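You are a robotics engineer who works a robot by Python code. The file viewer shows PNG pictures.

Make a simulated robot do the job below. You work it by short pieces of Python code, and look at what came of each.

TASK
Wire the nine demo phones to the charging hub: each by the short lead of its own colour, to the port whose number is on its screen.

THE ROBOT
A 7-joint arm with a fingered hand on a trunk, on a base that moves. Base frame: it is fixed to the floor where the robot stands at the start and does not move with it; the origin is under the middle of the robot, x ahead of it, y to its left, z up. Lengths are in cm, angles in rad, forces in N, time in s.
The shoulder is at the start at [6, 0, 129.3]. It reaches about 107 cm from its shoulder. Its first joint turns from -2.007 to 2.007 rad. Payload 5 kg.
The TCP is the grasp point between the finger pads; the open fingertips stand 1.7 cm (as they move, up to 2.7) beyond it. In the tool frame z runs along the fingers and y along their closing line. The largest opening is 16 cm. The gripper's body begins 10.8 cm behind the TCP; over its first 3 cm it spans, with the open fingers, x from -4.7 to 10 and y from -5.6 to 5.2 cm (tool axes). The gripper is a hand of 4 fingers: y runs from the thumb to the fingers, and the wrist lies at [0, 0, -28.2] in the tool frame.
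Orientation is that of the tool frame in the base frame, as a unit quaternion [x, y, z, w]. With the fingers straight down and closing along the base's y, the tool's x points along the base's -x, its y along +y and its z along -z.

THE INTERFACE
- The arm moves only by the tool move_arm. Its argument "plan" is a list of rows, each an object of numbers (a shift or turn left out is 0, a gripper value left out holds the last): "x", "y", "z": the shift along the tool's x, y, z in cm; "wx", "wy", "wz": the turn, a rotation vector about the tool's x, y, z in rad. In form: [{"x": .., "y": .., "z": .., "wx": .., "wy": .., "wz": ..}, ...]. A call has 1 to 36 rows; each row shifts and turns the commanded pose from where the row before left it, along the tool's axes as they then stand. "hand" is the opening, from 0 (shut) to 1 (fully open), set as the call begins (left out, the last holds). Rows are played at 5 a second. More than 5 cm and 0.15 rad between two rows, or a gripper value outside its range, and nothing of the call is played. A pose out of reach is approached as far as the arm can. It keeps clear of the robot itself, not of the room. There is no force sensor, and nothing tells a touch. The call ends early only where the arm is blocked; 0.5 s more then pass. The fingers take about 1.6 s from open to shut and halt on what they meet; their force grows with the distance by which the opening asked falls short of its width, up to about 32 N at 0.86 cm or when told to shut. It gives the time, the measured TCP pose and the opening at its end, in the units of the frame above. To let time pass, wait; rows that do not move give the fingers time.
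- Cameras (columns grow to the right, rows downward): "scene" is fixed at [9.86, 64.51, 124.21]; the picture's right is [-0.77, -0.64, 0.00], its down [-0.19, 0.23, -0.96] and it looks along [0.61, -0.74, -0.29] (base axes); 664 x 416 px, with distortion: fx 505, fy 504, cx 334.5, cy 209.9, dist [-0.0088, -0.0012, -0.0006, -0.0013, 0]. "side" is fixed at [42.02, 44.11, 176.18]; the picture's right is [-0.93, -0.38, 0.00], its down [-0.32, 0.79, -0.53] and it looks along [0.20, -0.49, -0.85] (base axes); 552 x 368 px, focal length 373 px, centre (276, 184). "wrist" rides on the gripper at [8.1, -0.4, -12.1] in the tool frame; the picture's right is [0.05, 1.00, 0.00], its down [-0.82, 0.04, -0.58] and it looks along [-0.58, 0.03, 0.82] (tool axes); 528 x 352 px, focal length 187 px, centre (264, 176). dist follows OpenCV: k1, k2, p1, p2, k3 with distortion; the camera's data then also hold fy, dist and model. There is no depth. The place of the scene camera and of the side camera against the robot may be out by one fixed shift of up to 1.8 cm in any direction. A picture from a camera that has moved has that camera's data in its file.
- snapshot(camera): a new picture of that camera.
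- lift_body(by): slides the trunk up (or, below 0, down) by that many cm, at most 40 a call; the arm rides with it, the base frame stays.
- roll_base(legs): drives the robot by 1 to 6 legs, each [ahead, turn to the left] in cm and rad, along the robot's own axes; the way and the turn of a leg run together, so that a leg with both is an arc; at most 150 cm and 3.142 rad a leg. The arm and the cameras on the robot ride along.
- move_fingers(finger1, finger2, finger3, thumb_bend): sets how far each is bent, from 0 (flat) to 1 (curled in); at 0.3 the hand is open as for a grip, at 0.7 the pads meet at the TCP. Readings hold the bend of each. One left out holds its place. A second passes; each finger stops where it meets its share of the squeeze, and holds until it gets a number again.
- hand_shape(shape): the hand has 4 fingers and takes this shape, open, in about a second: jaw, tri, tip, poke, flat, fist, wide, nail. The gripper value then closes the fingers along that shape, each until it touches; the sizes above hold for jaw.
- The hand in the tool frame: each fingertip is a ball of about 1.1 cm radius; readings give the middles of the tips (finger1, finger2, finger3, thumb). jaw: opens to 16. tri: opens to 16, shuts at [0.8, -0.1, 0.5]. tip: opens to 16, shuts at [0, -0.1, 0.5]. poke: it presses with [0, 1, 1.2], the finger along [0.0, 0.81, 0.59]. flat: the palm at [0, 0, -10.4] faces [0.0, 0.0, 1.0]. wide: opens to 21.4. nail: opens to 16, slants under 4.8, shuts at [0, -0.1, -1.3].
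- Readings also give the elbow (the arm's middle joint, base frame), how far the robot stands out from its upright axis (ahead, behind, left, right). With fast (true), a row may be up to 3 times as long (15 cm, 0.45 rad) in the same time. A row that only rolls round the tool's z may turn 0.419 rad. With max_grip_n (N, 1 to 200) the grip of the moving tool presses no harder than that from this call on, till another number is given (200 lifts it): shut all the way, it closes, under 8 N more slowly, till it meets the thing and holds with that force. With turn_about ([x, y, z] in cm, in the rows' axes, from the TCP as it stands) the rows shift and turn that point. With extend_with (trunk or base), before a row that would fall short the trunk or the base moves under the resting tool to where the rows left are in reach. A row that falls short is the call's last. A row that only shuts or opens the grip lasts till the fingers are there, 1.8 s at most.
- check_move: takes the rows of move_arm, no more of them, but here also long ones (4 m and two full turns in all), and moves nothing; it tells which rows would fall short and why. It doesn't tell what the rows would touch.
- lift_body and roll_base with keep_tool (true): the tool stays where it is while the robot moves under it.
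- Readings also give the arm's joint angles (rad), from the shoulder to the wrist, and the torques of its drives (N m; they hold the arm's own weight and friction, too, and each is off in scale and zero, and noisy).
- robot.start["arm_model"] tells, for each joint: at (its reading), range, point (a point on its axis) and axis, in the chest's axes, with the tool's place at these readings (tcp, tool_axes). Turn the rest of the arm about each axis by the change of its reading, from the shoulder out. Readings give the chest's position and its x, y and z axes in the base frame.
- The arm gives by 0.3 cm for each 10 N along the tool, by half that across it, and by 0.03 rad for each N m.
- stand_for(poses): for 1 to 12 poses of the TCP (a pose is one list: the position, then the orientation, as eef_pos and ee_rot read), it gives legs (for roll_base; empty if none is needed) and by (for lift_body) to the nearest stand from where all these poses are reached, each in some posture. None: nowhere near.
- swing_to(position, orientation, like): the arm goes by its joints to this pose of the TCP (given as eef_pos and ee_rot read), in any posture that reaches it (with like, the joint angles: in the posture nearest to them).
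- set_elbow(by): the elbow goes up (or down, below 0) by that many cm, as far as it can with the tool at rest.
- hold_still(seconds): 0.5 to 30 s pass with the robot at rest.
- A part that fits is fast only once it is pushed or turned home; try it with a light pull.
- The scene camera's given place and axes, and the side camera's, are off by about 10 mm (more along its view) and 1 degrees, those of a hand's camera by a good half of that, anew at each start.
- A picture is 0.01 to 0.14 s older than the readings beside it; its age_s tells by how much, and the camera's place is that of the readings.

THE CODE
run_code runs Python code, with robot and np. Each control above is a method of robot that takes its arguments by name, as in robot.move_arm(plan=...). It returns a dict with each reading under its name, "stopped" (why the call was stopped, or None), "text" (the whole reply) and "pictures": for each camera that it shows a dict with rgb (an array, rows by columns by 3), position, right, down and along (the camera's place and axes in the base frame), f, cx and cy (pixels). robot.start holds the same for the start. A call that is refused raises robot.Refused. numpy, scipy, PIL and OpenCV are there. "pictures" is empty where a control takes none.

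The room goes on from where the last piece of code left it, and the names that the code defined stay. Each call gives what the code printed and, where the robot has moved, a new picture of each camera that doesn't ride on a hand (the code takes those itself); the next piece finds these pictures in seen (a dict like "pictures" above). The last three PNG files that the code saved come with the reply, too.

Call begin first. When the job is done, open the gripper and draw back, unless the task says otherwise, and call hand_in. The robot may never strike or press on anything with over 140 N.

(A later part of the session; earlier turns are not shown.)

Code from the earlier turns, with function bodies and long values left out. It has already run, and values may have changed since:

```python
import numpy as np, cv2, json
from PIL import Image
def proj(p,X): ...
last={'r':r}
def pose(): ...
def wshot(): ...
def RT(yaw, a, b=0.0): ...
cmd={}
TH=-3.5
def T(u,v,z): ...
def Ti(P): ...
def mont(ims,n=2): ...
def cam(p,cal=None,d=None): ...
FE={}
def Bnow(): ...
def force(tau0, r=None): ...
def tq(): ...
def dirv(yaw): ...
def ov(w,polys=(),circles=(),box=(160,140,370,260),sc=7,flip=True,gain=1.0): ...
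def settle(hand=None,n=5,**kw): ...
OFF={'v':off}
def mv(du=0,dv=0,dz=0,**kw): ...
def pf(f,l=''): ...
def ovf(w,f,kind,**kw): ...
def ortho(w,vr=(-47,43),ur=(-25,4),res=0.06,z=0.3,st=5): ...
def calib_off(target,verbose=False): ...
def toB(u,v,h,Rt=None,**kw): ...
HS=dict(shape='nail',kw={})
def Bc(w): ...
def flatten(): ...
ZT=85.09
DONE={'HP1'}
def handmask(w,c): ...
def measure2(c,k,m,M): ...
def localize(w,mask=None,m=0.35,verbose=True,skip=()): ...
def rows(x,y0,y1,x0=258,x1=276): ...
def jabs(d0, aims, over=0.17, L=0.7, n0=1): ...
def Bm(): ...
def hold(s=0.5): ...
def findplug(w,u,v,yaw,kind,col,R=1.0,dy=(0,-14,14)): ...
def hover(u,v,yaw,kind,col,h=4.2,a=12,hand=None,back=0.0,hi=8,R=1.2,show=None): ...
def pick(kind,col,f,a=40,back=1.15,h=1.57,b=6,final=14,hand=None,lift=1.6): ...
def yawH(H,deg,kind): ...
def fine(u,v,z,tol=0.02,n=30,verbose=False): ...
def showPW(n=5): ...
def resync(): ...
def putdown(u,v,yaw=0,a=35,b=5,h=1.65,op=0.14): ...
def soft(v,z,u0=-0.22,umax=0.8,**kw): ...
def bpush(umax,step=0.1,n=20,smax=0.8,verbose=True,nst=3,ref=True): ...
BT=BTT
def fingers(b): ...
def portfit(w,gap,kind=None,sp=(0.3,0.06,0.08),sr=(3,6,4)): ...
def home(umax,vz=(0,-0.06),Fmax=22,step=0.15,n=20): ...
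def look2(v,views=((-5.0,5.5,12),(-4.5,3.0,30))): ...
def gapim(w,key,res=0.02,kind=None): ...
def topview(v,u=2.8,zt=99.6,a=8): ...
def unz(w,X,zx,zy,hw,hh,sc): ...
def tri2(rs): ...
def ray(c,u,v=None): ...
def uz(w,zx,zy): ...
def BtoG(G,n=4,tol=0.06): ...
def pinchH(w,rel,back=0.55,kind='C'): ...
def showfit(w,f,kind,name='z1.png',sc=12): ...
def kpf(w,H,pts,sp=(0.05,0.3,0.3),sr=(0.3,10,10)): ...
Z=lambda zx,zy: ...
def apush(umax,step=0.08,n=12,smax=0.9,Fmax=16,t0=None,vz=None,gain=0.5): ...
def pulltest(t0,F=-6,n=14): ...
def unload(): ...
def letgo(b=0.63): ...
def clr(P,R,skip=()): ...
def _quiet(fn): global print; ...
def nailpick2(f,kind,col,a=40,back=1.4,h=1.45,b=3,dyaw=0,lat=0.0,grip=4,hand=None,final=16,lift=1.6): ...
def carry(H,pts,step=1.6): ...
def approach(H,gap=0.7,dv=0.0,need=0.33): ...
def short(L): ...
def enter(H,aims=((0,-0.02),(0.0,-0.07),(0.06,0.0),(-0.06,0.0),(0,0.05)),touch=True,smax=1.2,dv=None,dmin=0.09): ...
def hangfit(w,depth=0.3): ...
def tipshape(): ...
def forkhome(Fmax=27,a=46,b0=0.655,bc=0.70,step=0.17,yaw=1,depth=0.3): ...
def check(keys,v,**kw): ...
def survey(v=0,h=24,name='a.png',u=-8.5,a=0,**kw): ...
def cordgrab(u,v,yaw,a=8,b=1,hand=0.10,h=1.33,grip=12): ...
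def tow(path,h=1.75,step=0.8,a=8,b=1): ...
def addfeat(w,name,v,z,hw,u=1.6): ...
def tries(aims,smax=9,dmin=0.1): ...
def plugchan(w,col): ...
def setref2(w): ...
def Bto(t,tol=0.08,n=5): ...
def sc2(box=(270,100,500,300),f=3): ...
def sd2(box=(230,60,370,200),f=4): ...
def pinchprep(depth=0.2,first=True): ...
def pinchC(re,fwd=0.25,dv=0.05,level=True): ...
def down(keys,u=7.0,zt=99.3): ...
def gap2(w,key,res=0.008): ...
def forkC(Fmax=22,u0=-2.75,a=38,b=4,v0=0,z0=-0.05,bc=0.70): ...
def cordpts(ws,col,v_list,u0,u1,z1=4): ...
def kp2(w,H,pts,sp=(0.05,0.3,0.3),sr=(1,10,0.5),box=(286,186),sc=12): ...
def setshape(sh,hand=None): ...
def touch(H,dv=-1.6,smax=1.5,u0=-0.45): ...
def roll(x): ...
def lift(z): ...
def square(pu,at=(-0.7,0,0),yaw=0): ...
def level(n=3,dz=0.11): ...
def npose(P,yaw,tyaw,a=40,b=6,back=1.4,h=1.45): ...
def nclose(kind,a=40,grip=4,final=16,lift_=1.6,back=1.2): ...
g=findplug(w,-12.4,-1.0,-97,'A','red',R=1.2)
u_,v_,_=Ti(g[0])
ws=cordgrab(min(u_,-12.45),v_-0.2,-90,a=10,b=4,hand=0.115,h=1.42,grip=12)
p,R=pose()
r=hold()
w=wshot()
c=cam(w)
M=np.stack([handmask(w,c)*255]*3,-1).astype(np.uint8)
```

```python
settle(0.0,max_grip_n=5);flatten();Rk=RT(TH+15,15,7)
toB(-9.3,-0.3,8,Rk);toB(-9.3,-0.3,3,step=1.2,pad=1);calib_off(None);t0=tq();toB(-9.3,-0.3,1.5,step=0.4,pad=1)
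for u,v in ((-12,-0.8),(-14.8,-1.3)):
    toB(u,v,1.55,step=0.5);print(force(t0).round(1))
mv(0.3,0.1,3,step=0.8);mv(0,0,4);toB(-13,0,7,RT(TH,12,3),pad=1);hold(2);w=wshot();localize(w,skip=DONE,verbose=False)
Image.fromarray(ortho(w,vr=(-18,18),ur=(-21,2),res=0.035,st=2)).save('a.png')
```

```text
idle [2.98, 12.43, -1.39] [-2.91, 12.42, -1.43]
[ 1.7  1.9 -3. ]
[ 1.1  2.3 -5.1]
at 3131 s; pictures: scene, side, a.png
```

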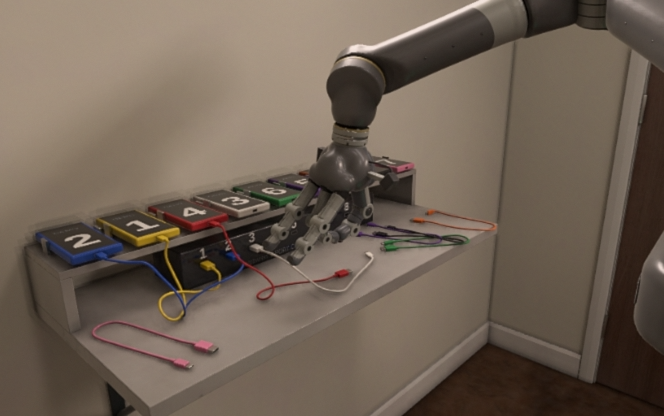

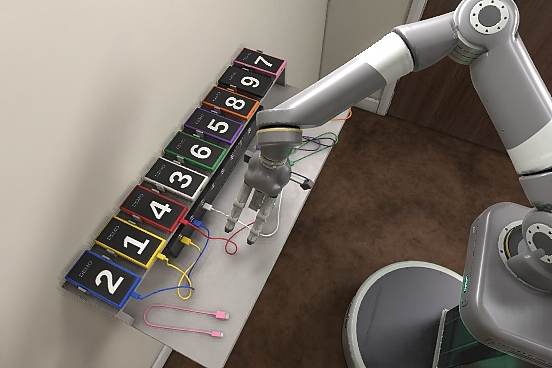

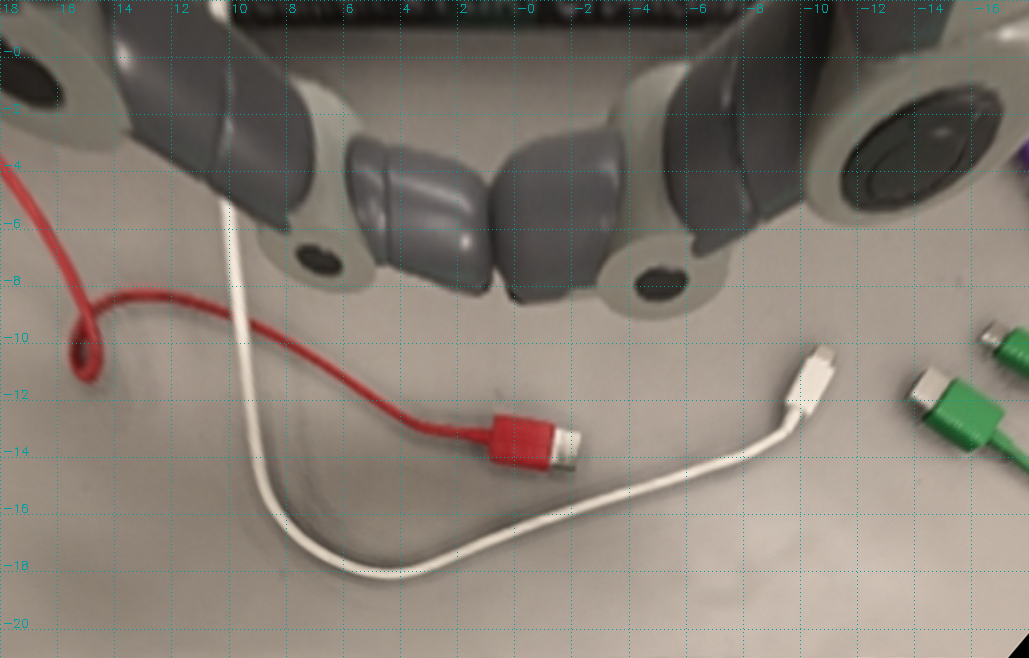

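```python
settle(0.11,max_grip_n=32);flatten();toB(-16,-0.3,7,RT(TH-40,10,2));toB(-16,-0.3,4.5,RT(TH-93,10,2));toB(-13.7,-0.3,3.2,pad=1,step=1);hold();w=calib_off(None);g=findplug(w,-13.65,-0.3,-98,'A','red',R=0.8);pf(g);u_,v_,_=Ti(g[0])
def lowgrab(u,v,yaw,a=10,b=2,h=1.42,grip=12):
    R_=RT(TH+yaw,a,b);q=T(u,v,0)-0.1*dirv(yaw);u,v=Ti(q)[:2];toB(u,v,2.4,R_,step=1,pad=1);calib_off(None);t0=tq()
    for hh in (1.65,h+0.1,h,h-0.1,h-0.2):
        toB(u,v,hh,step=0.3,check=False,pad=1);F=force(t0)
        if F[2]<-3: break
    w1=wshot();settle(0.0,max_grip_n=5,n=8);r=settle(0.0,max_grip_n=grip);w2=wshot();t=r['fingertips'];gap=t[1][1]-t[3][1]-1.6;print('  grab h',hh,'Fz %.0f'%F[2],'gap %.2f'%gap)
    Image.fromarray(mont([ov(x,box=(234,130,294,200),sc=5,gain=1.3) for x in (w1,w2)],2)).save('a.png');return gap
gap=lowgrab(u_,v_-0.2,-93)
```

```text
idle [2.99, 12.3, -1.44] [-2.91, 12.42, -1.43]
 [-13.56  -0.04  85.47] [-98.33  -0.     0.  ] rms 0.27 n 60 dx [ 0.    0.   -0.    0.    0.    0.11]
  grab h 1.22 Fz 0 gap 1.46
at 3150 s; pictures: scene, side, a.png
```

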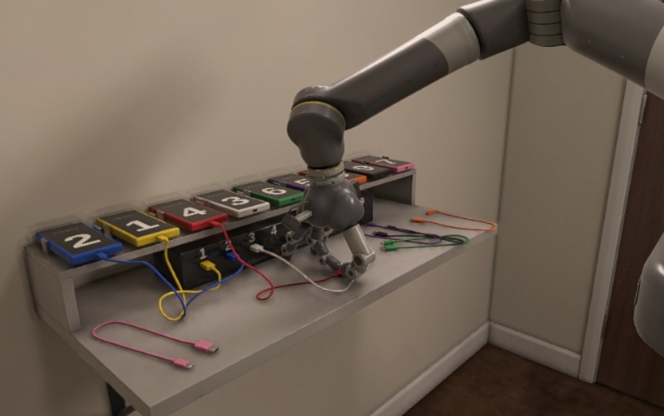

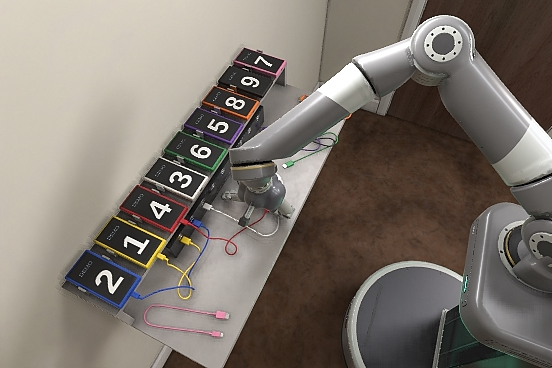

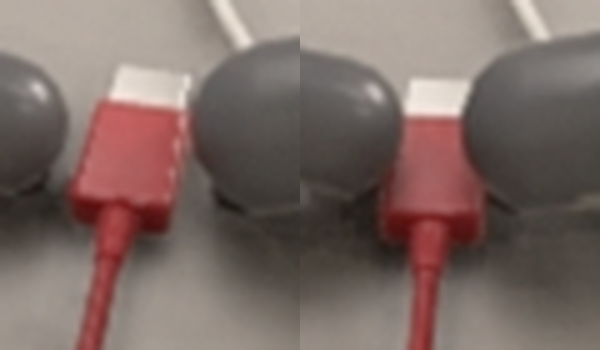

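```python
toB(-14.5,-0.3,4.5,RT(TH-93,10,4),step=0.7);tow([(-14.5,0,-50),(-12,0,-10),(-8.5,-0.5,5)],h=4.6,step=1.0,a=10,b=5);flatten()
toB(-8.5,-0.5,2.5,step=0.8,pad=1);calib_off(None);toB(-8.5,-0.5,1.4,RT(TH+5,10,3),step=0.4,pad=1);settle(0.105,max_grip_n=14);mv(0,0,3,step=0.8);flatten()
w,f=hover(-8.3,-0.5,0,'A','red',hand=0.1,show=True)
Image.fromarray(ortho(w,vr=(-14,16),ur=(-20,2),res=0.04,st=2)).save('z1.png')
```

```text
idle [3.04, 12.51, -1.52] [-2.93, 10.58, -0.02]
  idle [3.0, 12.18, -1.3] [-2.91, 12.62, -1.66]
hover [-7.32  0.98 85.47] [-28.97  -0.     0.  ] rms 0.77 n 40 dx [-0.03  0.04  0.    0.    0.   -3.33]
Traceback (most recent call last):
  File "code369", line 4, in <module>
    w,f=hover(-8.3,-0.5,0,'A','red',hand=0.1,show=True)
        ~~~~~^^^^^^^^^^^^^^^^^^^^^^^^^^^^^^^^^^^^^^^^^^
  File "code198", line 25, in hover
    if bad: raise RuntimeError('poor fit')
            ^^^^^^^^^^^^^^^^^^^^^^^^^^^^^^
RuntimeError: poor fit
at 3175 s; pictures: scene, side, z2.png
```

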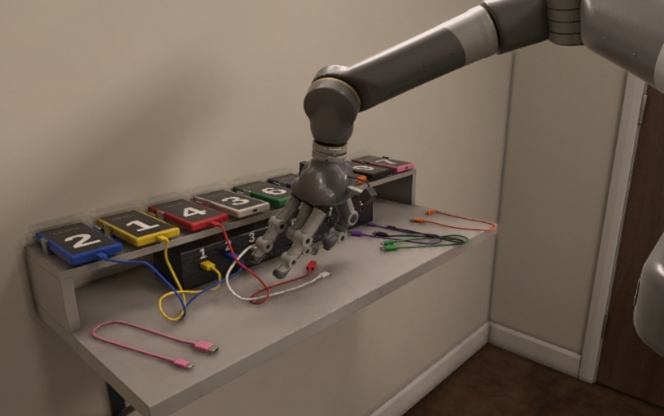

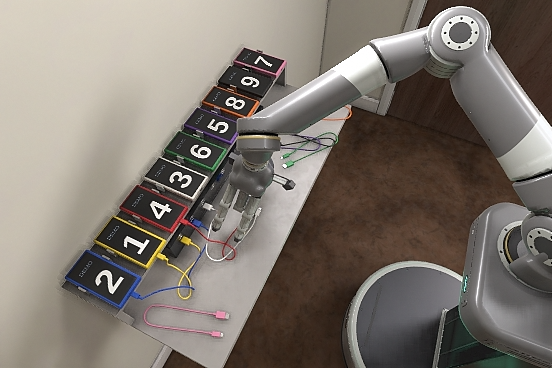

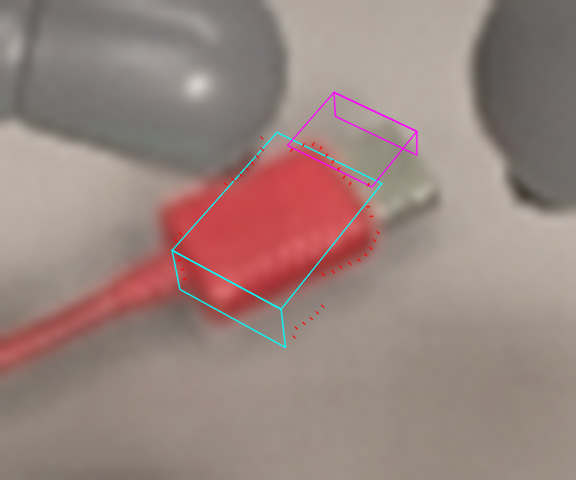

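```python
mv(-2,0,6,step=0.8);fingers(0.45);toB(-7,8,14,RT(TH,5,0),pad=1);w=wshot();print(localize(w,skip=DONE))
Image.fromarray(ortho(w,vr=(-14,26),ur=(-21,3),res=0.033,st=2)).save('a.png');Image.fromarray(sc2((190,225,350,320),7)).save('z1.png')
```

```text
loc ['H2', 'H3', 'Dred', 'H4', 'Pwhite', 'Dwhite', 'H7'] rms 0.07 d [-0.02 -0.17  0.12] [ 0.01 -0.04 -0.03]
7
at 3182 s; pictures: scene, side, a.png, z1.png
```

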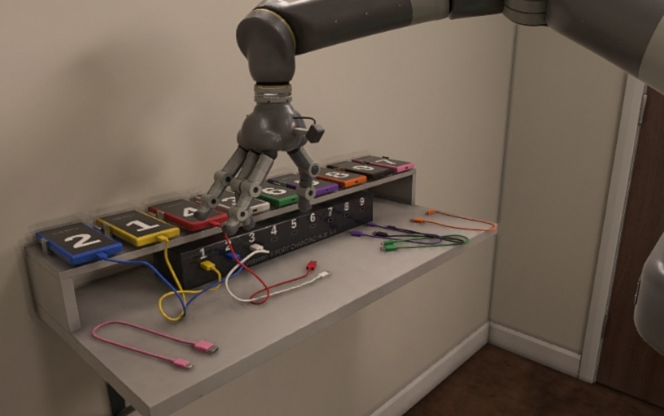

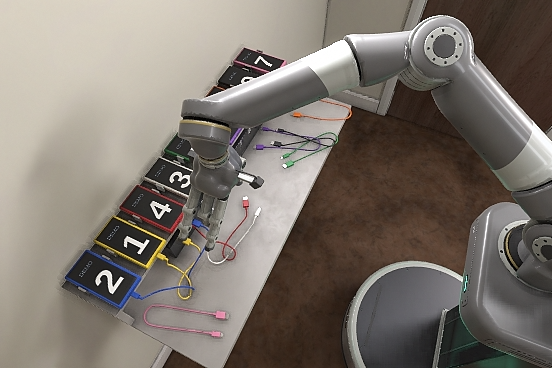

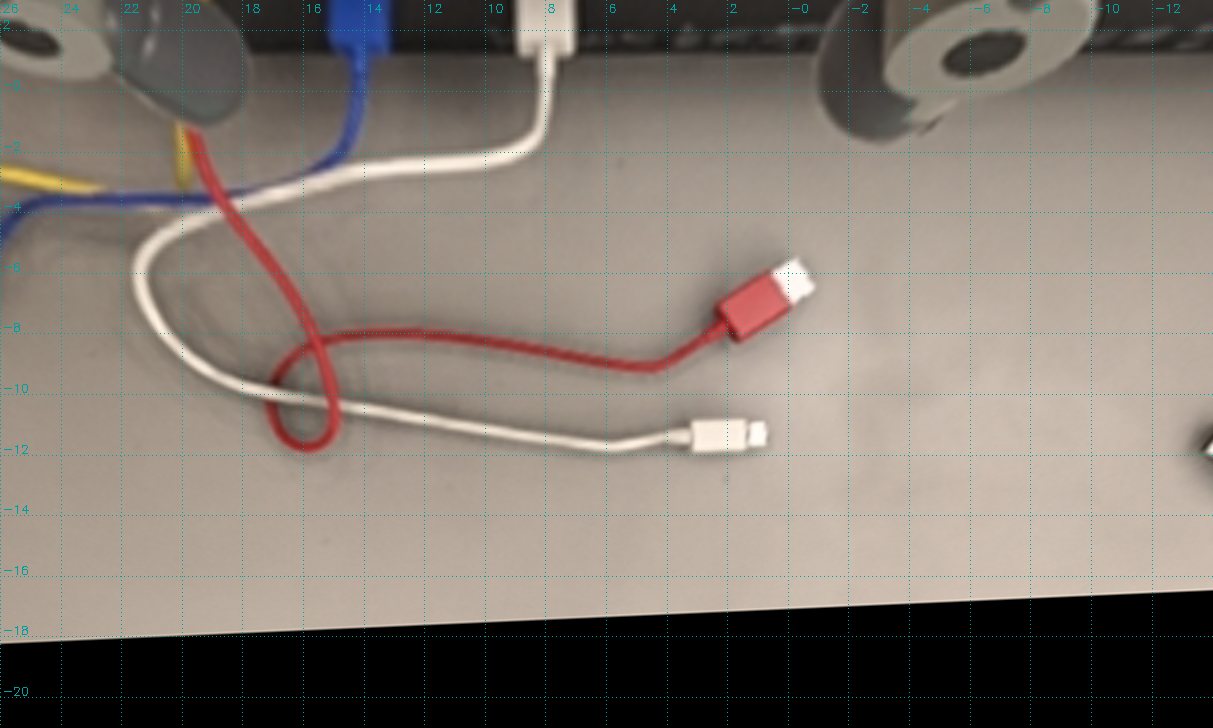

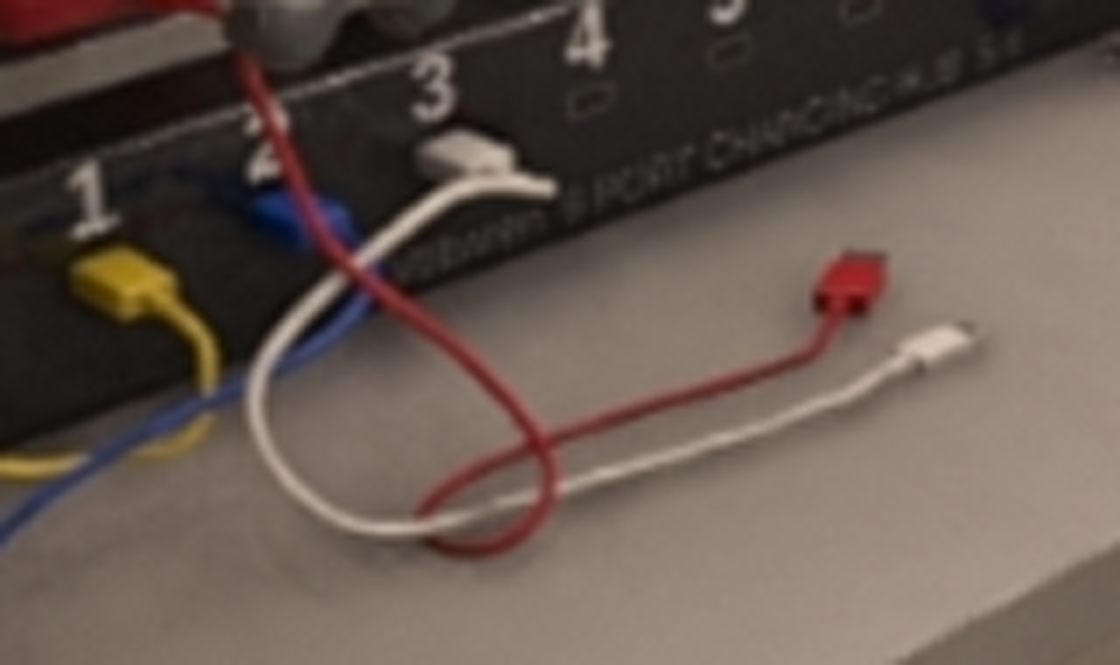

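```python
toB(-14,4,14,RT(TH+45,10,2));setshape('nail',0.08);flatten();toB(-10.5,5.3,9,RT(TH+86,8,3));print(last['r']['joint angles'])
toB(-10,5.3,4,RT(TH+86,8,3),step=1);toB(-9.1,5.3,2.8,step=0.6,pad=1);hold();w=calib_off(None,True)
Image.fromarray(ortho(w,vr=(-2,12),ur=(-14,-4),res=0.02,st=1,z=0.15)).save('z1.png')
```

```text
idle [3.03, 12.74, -1.74] [-3.01, 12.65, -1.61]
[0.654, 1.201, 1.26, 1.45, -1.435, 1.576, -2.817]
off [ 0.38 -0.08 -0.24] 2
at 3198 s; pictures: scene, side, z1.png
```

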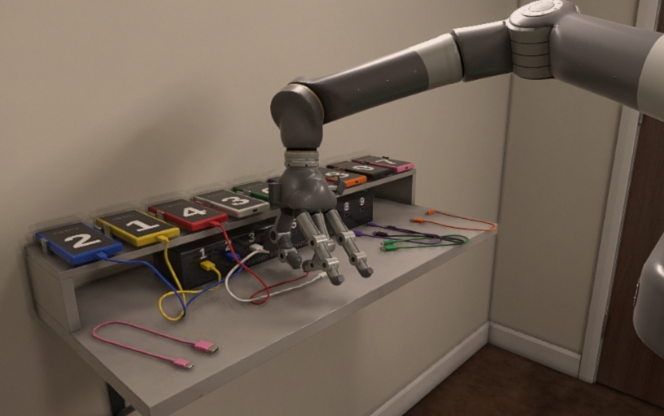

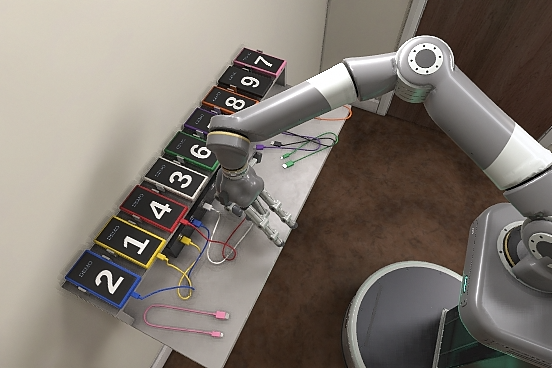

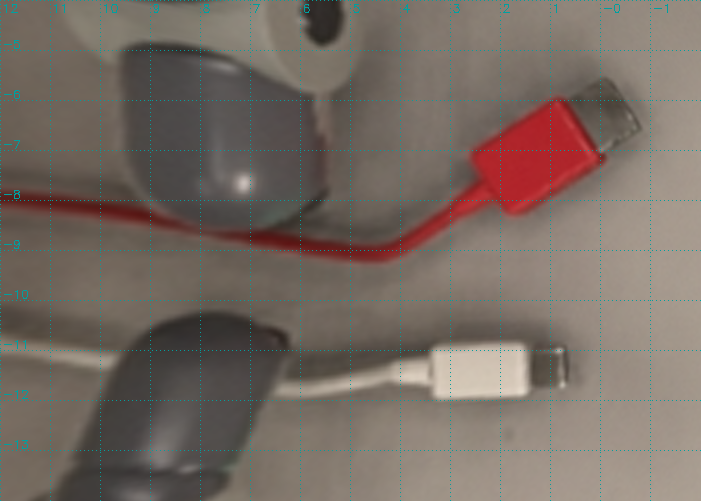

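```python
gap=lowgrab(-9.0,5.4,84,a=8,b=3,h=1.33,grip=8)
tow([(-9.5,3,88),(-11.8,-2.2,90)],h=1.9,step=0.6,a=8,b=3);tow([(-11.8,-2.2,90)],h=1.45,step=0.6,a=8,b=3);s1=sc2((190,225,390,320),5)
settle(0.08,max_grip_n=14);mv(0,0,4,step=0.8);toB(-14,-2,11,RT(TH+45,8,2));toB(-9,2,12,RT(TH,8,2),pad=1);w=wshot();localize(w,skip=DONE,verbose=False)
Image.fromarray(ortho(w,vr=(-16,24),ur=(-20,2),res=0.033,st=2)).save('z1.png')
```

```text
grab h 1.1300000000000001 Fz 0 gap 0.17
Traceback (most recent call last):
  File "code61", line 15, in toB
    def toB(u,v,h,Rt=None,**kw): return gotoB(T(u,v,ZT+h)-OFF['v'],Rt,**kw)
                                        ~~~~~^^^^^^^^^^^^^^^^^^^^^^^^^^^^^^
  File "code15", line 8, in gotoB
    return goto(np.array(B)-Rt.apply(BT),Rt,**kw)
  File "code130", line 5, in goto
    r=_goto1(P,Rt,**kw);p,R=pose()
  File "code81", line 21, in goto
    if d<min(-0.15,d0-0.02): raise RuntimeError('would touch %s %.2f at t=%.2f'%(k,d,t))
                             ^^^^^^^^^^^^^^^^^^^^^^^^^^^^^^^^^^^^^^^^^^^^^^^^^^^^^^^^^^^
RuntimeError: would touch f1/table -0.63 at t=1.00
at 3210 s; pictures: scene, side, a.png
```

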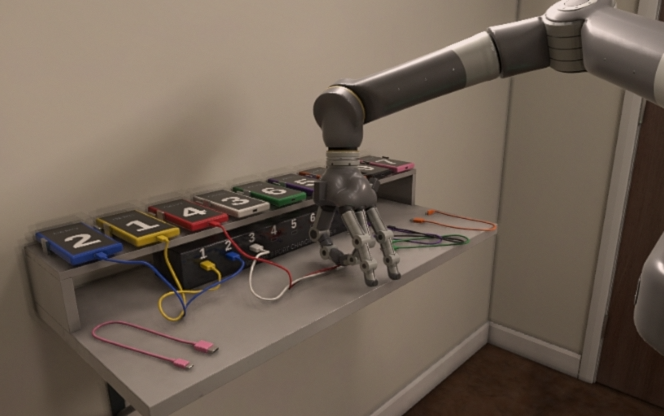

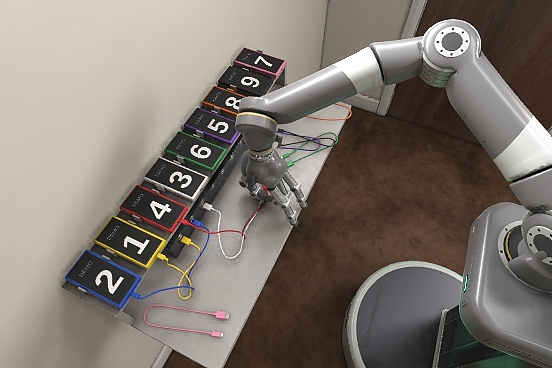

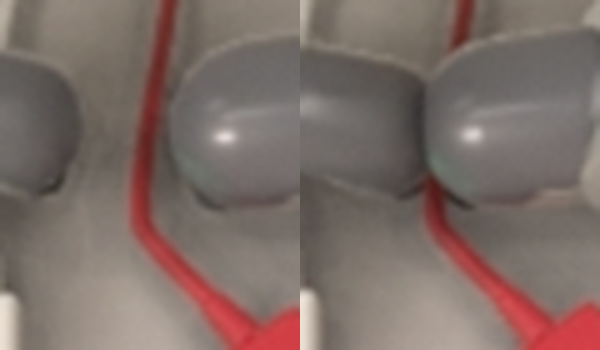

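```python
print(Ti(Bnow())-[0,0,ZT],HS,BT)
settle(0.08,max_grip_n=14);mv(0,0,4,step=0.8,check=False);toB(-14,-2,11,RT(TH+45,8,2));toB(-9,2,12,RT(TH,8,2),pad=1);w=wshot();localize(w,skip=DONE,verbose=False)
Image.fromarray(ortho(w,vr=(-16,24),ur=(-20,2),res=0.033,st=2)).save('z1.png')
```

```text
[-11.85  -2.06   2.21] {'shape': 'nail', 'kw': {}} [ 0.   -0.05 -1.3 ]
at 3217 s; pictures: scene, side, z1.png
```

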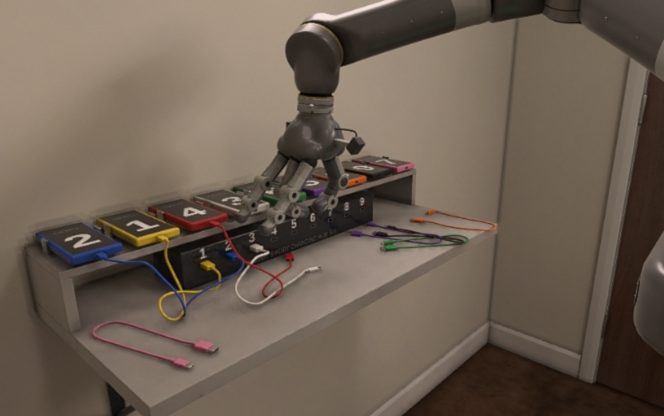

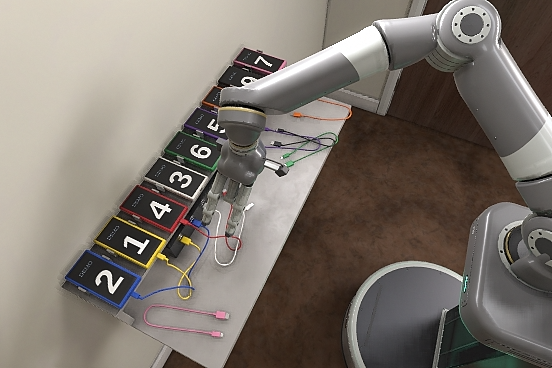

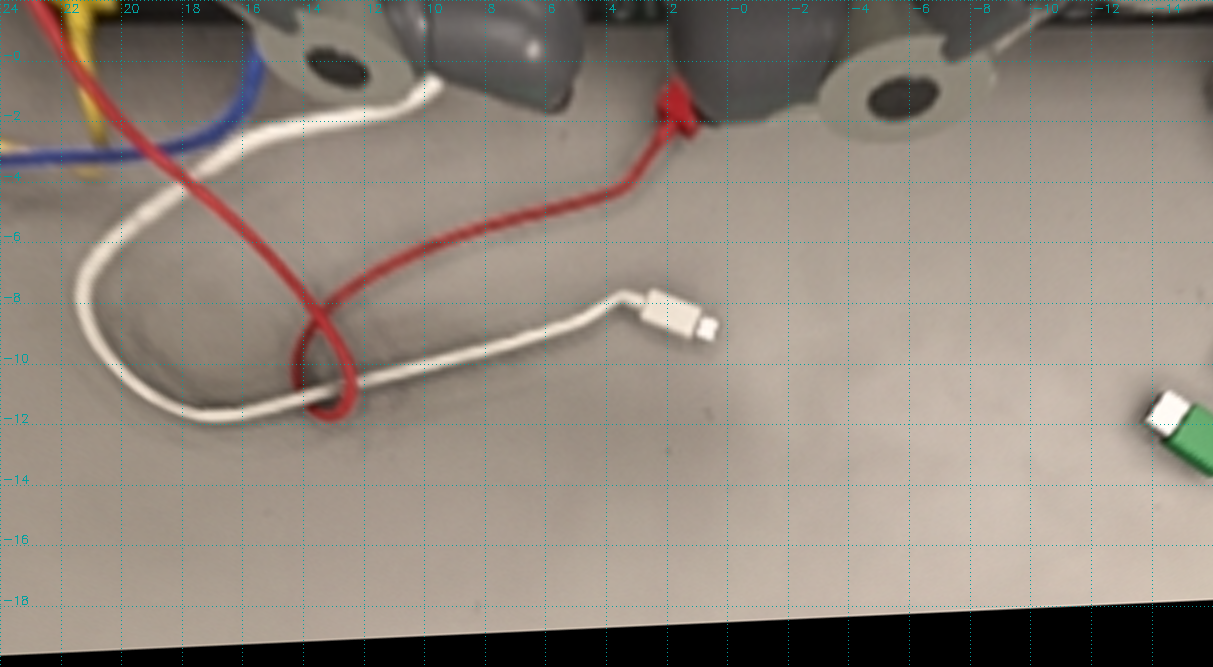

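```python
settle(0.14,max_grip_n=32);flatten();toB(-6,1,9,RT(TH+10,25,7));toB(-4.2,1,5.5,RT(TH+10,28,7),pad=1,step=1);hold();w=calib_off(None,True);g=findplug(w,-1,1.3,-32,'A','red',R=1.2);pf(g);Image.fromarray(ovf(w,g,'A',gain=1.4,sc=8)).save('z2.png')
for ty in (0,5,10):
  for a_,b_ in ((35,7),(42,7),(46,8)):
    R_=RT(TH+ty,a_,b_);G=T(*Ti(g[0])[:2],ZT+1.42)-1.0*dirv(ty);print(ty,a_,b_,{k:v for k,v in clr(G-R_.apply(BT),R_).items() if v<0.5})
```

```text
idle [3.03, 12.32, -1.39] [-3.0, 12.55, -1.5]
off [ 0.34 -0.17 -0.65] 8
 [-1.28  1.14 85.47] [-36.23   0.    -0.  ] rms 0.39 n 51 dx [-0.   -0.   -0.   -0.   -0.    0.26]
0 35 7 {'table/thumb': 0.04, 'hub/f3': 0.24, 'plug HP2/f3': -0.45}
0 42 7 {'table/f1': -0.03, 'hub/f3': 0.48, 'plug HP2/f3': -0.18}
0 46 8 {'table/thumb': 0.01, 'plug HP2/f3': 0.17}
5 35 7 {'table/thumb': 0.04, 'plug HP2/f3': -0.45}
5 42 7 {'table/f1': -0.03, 'plug HP2/f3': -0.18}
5 46 8 {'table/thumb': 0.01, 'plug HP2/f3': 0.17}
10 35 7 {'table/thumb': 0.04, 'plug HP2/f3': -0.34}
10 42 7 {'table/f1': -0.03, 'plug HP2/f3': 0.01}
10 46 8 {'table/thumb': 0.01, 'plug HP2/f3': 0.38}
at 3222 s; pictures: scene, side, z2.png
```

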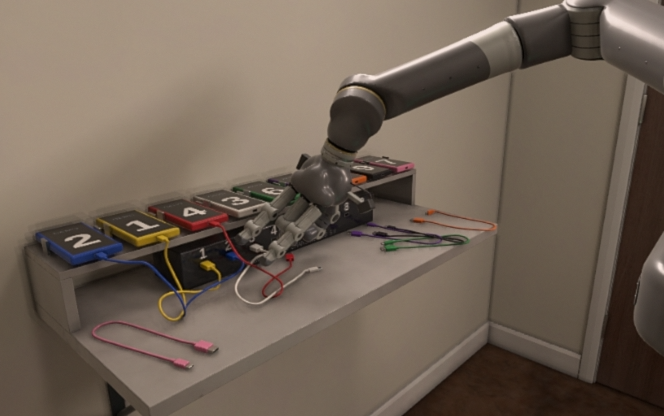

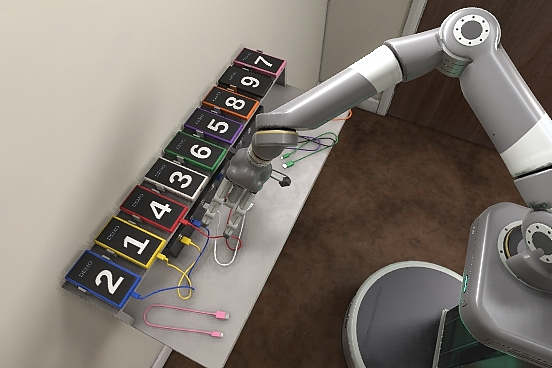

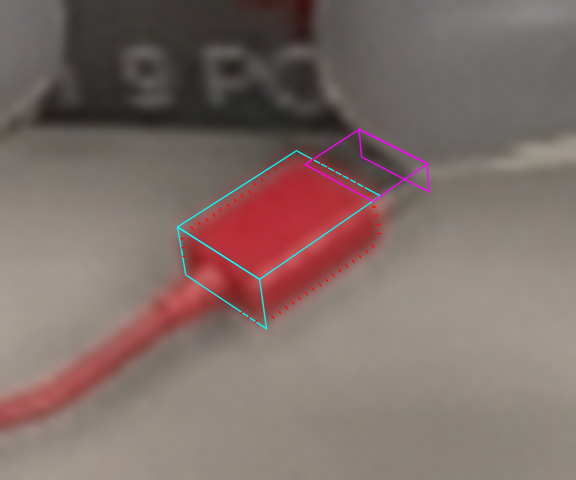

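```python
R_=RT(TH-1,46,8);P=Ti(g[0]);G=np.array([P[0]-1.05,P[1]+0.05]);toB(G[0]-1.5,G[1],5,R_,step=1,pad=1);calib_off(None);toB(G[0]-0.3,G[1],2.6,step=0.6,pad=1);calib_off(None);t0=tq()
for hh in (1.8,1.55,1.45,1.35):
    toB(G[0],G[1],hh,step=0.3,check=False,pad=1);F=force(t0);w=wshot();localize(w,skip=DONE,verbose=False);print((Ti(Bc(w))-[0,0,ZT]).round(2),F.round(1))
    if F[2]<-3.5 or Ti(Bc(w))[2]-ZT<1.45: break
Image.fromarray(ov(w,box=(204,130,324,210),sc=8,gain=1.4)).save('a.png')
```

```text
[-2.37  1.07  1.94] [ 0.9  0.9 -1.6]
[-2.39  1.08  1.75] [ 1.2  0.5 -1.8]
[-2.35  1.06  1.72] [-0.7 -0.1  0. ]
[-2.35  1.04  1.54] [-4.6 -0.2  2.8]
at 3229 s; pictures: scene, side, a.png
```

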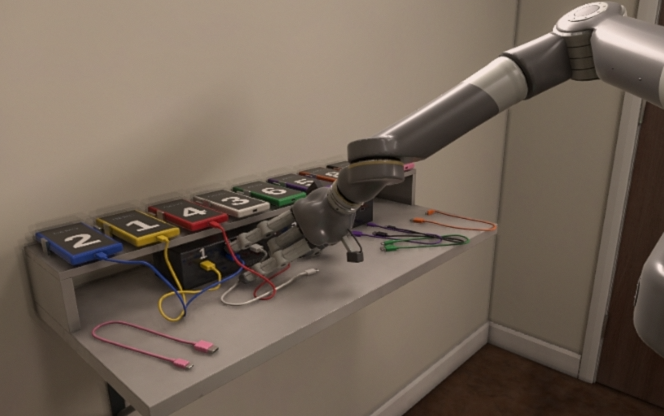

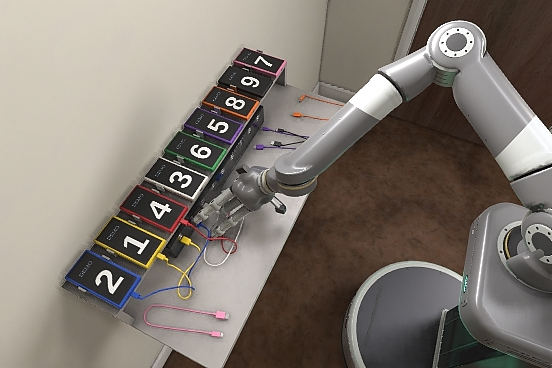

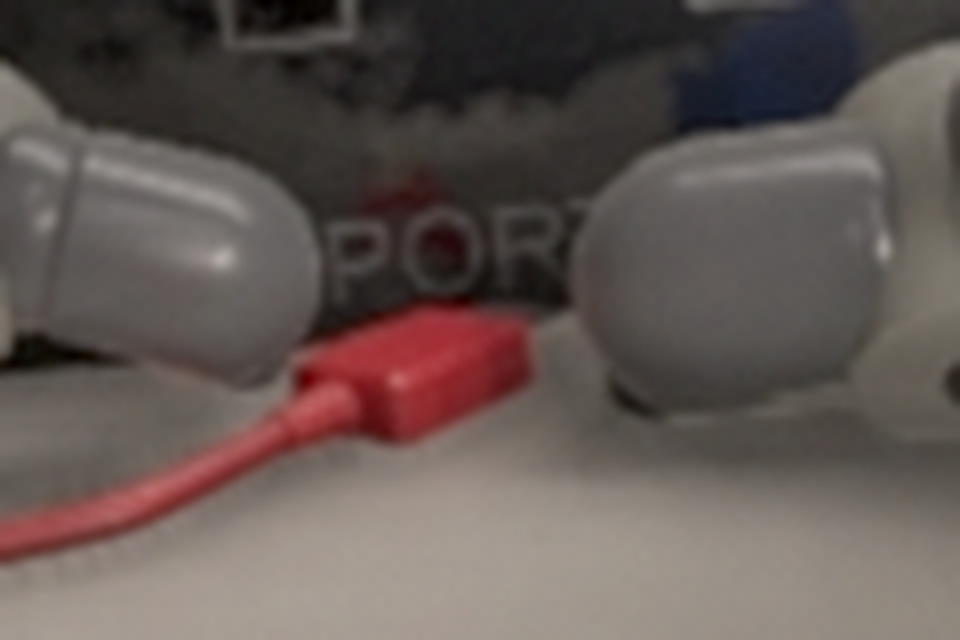

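```python
t0=tq();mv(-0.1,0.1,-0.17,check=False,pad=1);print(force(t0).round(1));w0=wshot();r=settle(0.0,max_grip_n=4,n=8);w1=wshot();t=r['fingertips'];print(t)
Image.fromarray(mont([ov(x,box=(224,135,304,200),sc=7,gain=1.4) for x in (w0,w1)],2)).save('a.png')
```

```text
[ 3.1  1.2 -6.9]
[[3.1, 11.47, -0.61], [-0.04, 0.59, -1.31], [-2.97, 11.67, -0.9], [0.01, -1.34, -1.4]]
at 3233 s; pictures: scene, side, a.png
```

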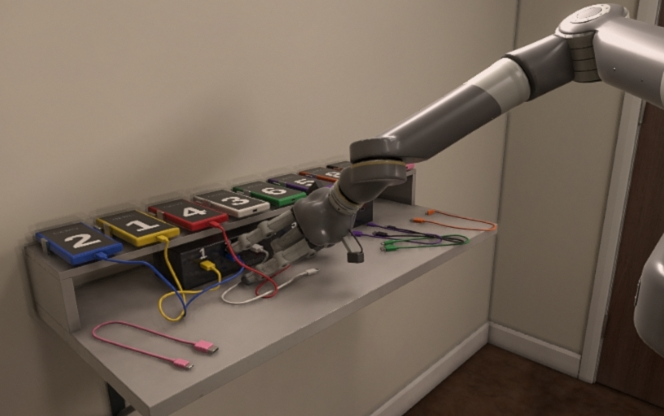

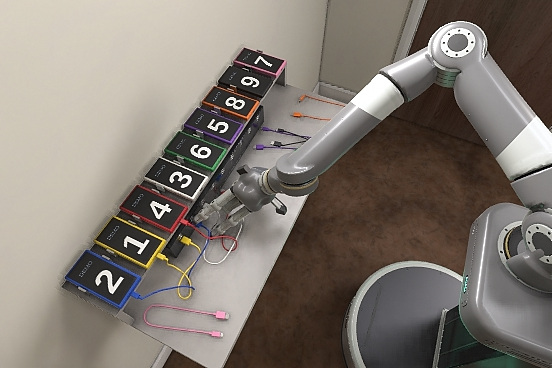

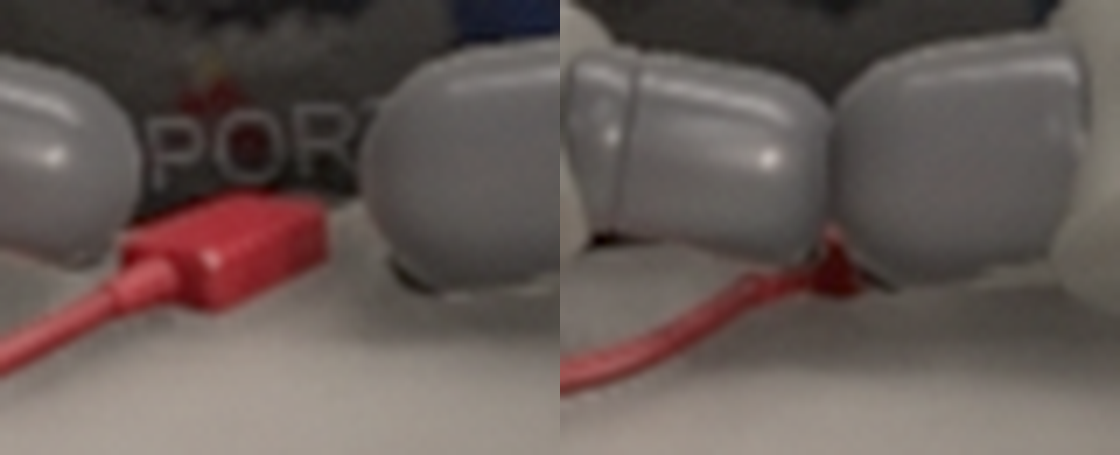

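```python
settle(0.0,max_grip_n=8);o=[wshot()];mv(-1.5,-0.5,0.25,check=False,step=0.4);o.append(wshot());mv(-2.5,-1.5,0.05,check=False,step=0.5);o.append(wshot());print(last['r']['fingertips'])
Image.fromarray(mont([ov(x,box=(214,125,314,205),sc=5,gain=1.4) for x in o],3)).save('a.png')
```

```text
[[3.01, 10.35, 0.13], [-0.04, 0.59, -1.31], [-2.99, 10.69, -0.16], [-0.06, -1.3, -1.36]]
at 3240 s; pictures: scene, side, a.png
```

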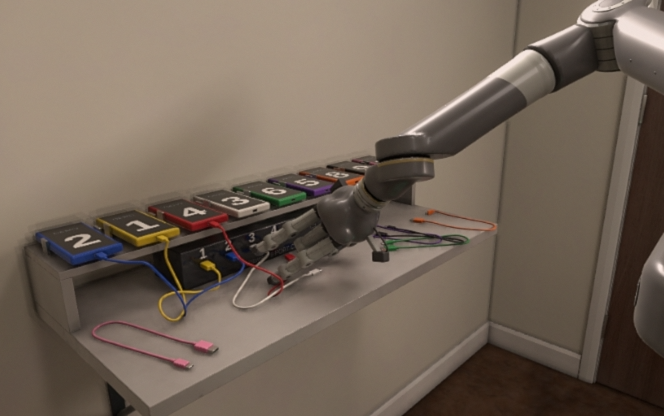

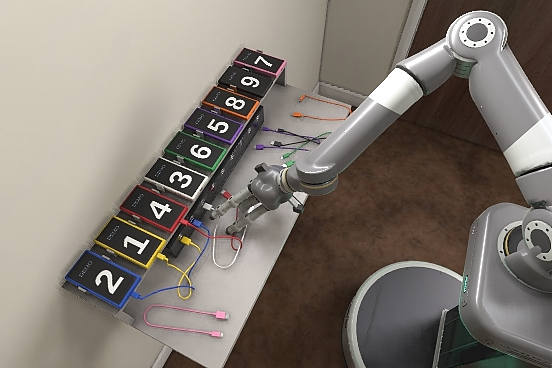

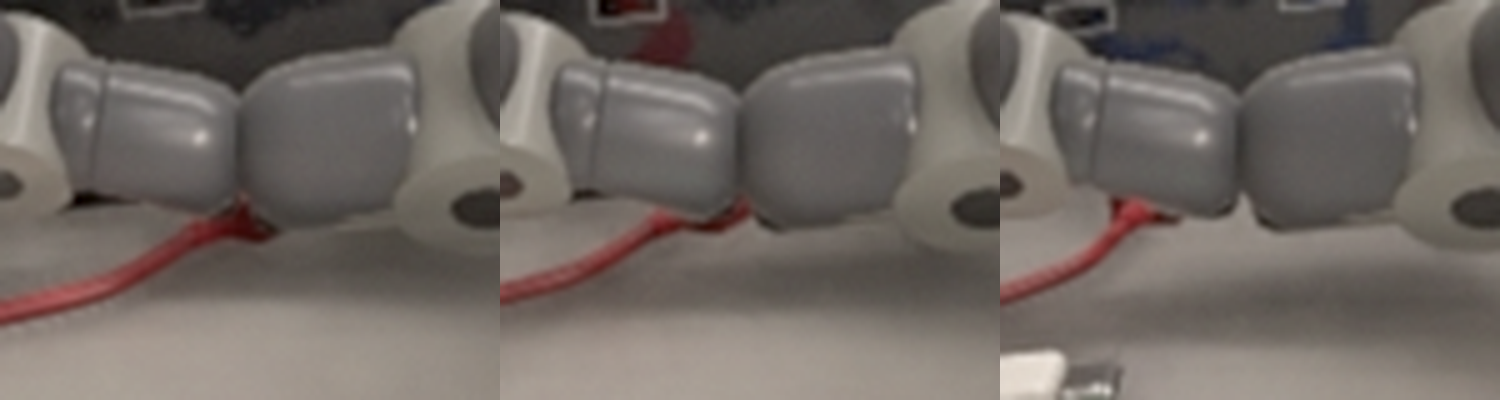

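```python
flatten();mv(-1,-2,5,check=False,step=0.7);s1=sc2((190,225,390,320),5);toB(-6,-1,9,RT(TH+10,25,7));settle(0.14,max_grip_n=32);flatten();toB(-4.8,1,6,RT(TH+10,28,7),pad=1,step=1);hold();w=calib_off(None,True);g=findplug(w,-1,1.3,-28,'A','red',R=1.2);pf(g);Image.fromarray(ovf(w,g,'A',gain=1.4,sc=8)).save('z2.png')
Image.fromarray(ortho(w,vr=(-10,18),ur=(-14,2),res=0.03,st=2)).save('z1.png')
```

```text
idle [3.03, 12.54, -1.61] [-3.04, 11.01, -0.22]
  idle [2.88, 12.5, -1.55] [-2.96, 12.5, -1.49]
off [ 0.54  0.09 -0.54] 6
 [-1.65  1.56 85.47] [-31.53   0.    -0.  ] rms 0.45 n 50 dx [ 0.01  0.   -0.   -0.   -0.    0.  ]
at 3254 s; pictures: scene, side, z2.png, z1.png
```

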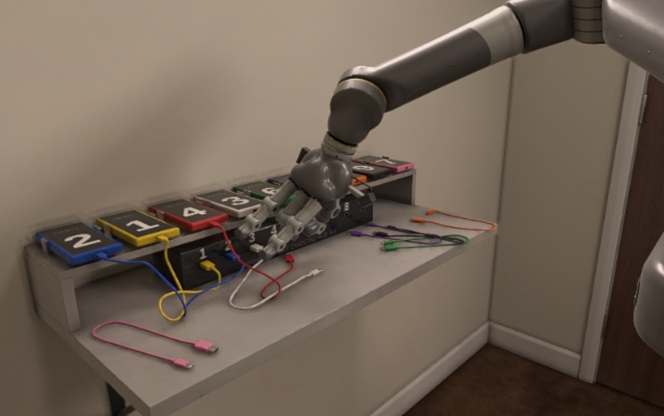

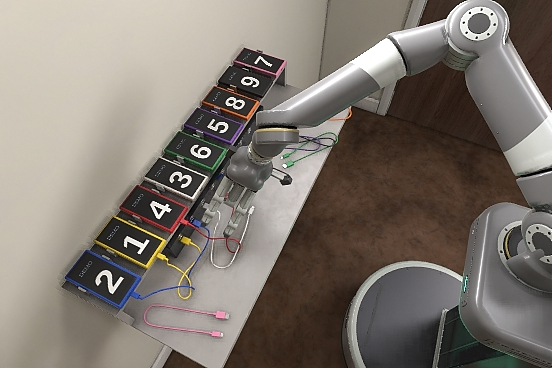

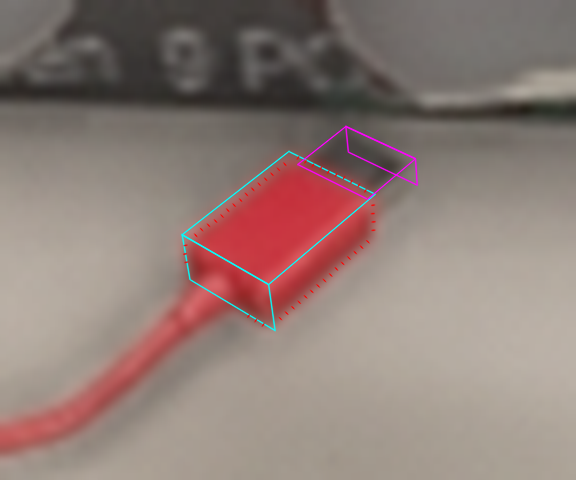

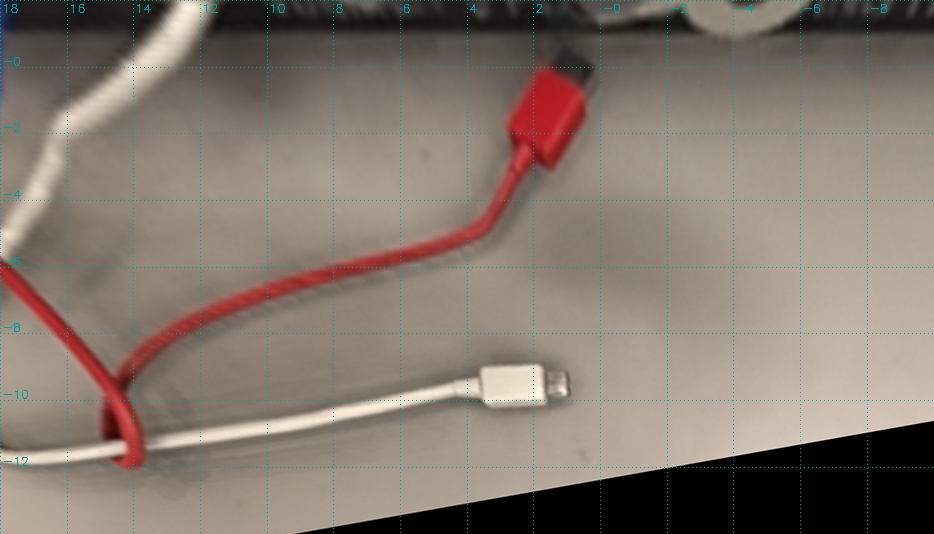

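```python
settle(0.10,max_grip_n=32);flatten();R_=RT(TH+3,25,5);print({k:v for k,v in clr(T(-4.4,3.0,ZT+1.35)-R_.apply(BT),R_).items() if v<0.6})
toB(-4.4,3.0,5,R_,step=1);gap=lowgrab(-4.3,3.0,3,a=25,b=5,h=1.35,grip=8);flatten()
tow([(-6,1,10)],h=1.7,step=0.5,a=20,b=6);w=wshot();Image.fromarray(ov(w,box=(204,110,324,210),sc=6,gain=1.4)).save('z1.png')
```

```text
idle [3.0, 12.37, -1.4] [-3.03, 12.37, -1.46]
{'table/thumb': 0.04, 'plug HP2/f3': 0.49}
  grab h 1.25 Fz -5 gap 0.01
  idle [2.99, 12.22, -1.37] [-3.03, 12.49, -1.52]
at 3273 s; pictures: scene, side, a.png, z1.png
```

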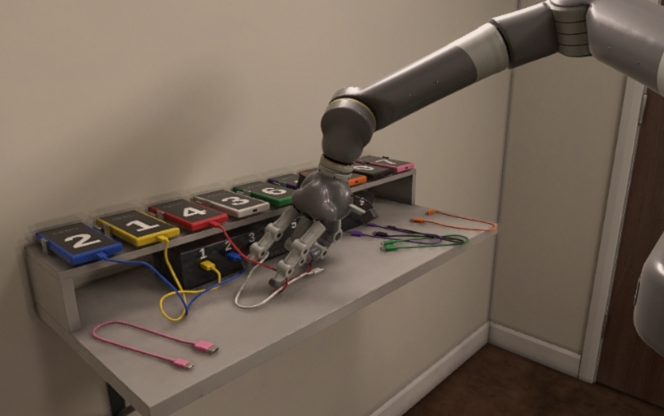

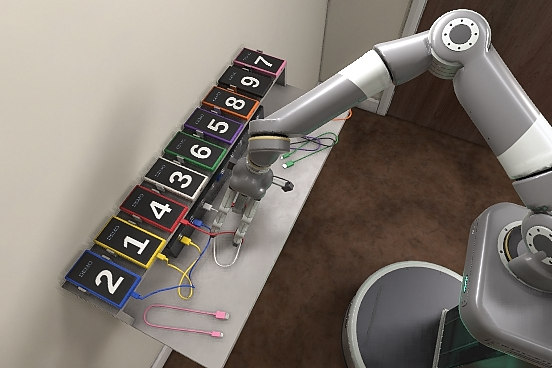

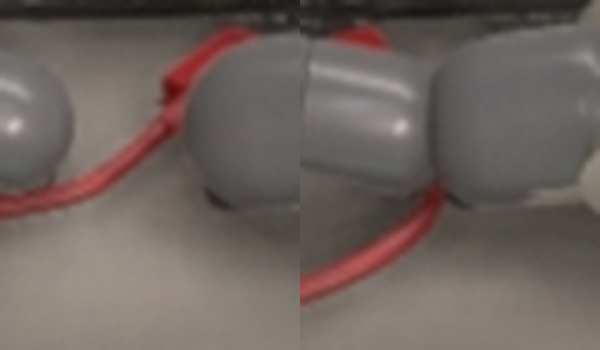

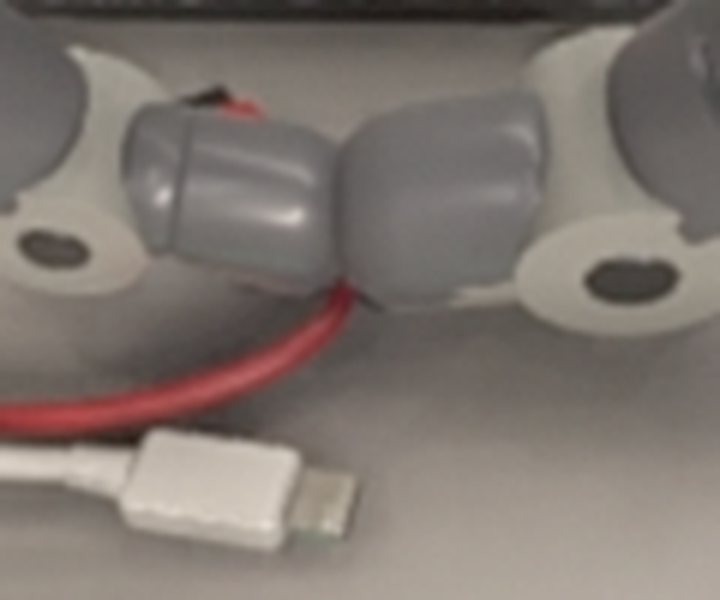

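```python
tow([(-7.5,-1.5,35),(-8,-2.5,50)],h=1.6,step=0.5,a=18,b=6);calib_off(None);toB(-8,-2.5,1.38,RT(TH+50,18,4),step=0.3,pad=1,check=False);o=[wshot()]
settle(0.03,max_grip_n=8);o.append(wshot());settle(0.10,max_grip_n=14);o.append(wshot());mv(0,0,4,step=0.7);flatten()
toB(-7,-1,7,RT(TH+15,15,5),pad=1);hold();w=calib_off(None,True)
Image.fromarray(mont([ov(x,box=(214,115,314,205),sc=5,gain=1.4) for x in o],3)).save('a.png');Image.fromarray(ortho(w,vr=(-10,18),ur=(-16,2),res=0.03,st=2)).save('z1.png')
```

```text
idle [3.06, 12.8, -1.83] [-3.0, 12.53, -1.72]
off [ 0.43  0.08 -0.38] 10
at 3286 s; pictures: scene, side, a.png, z1.png
```

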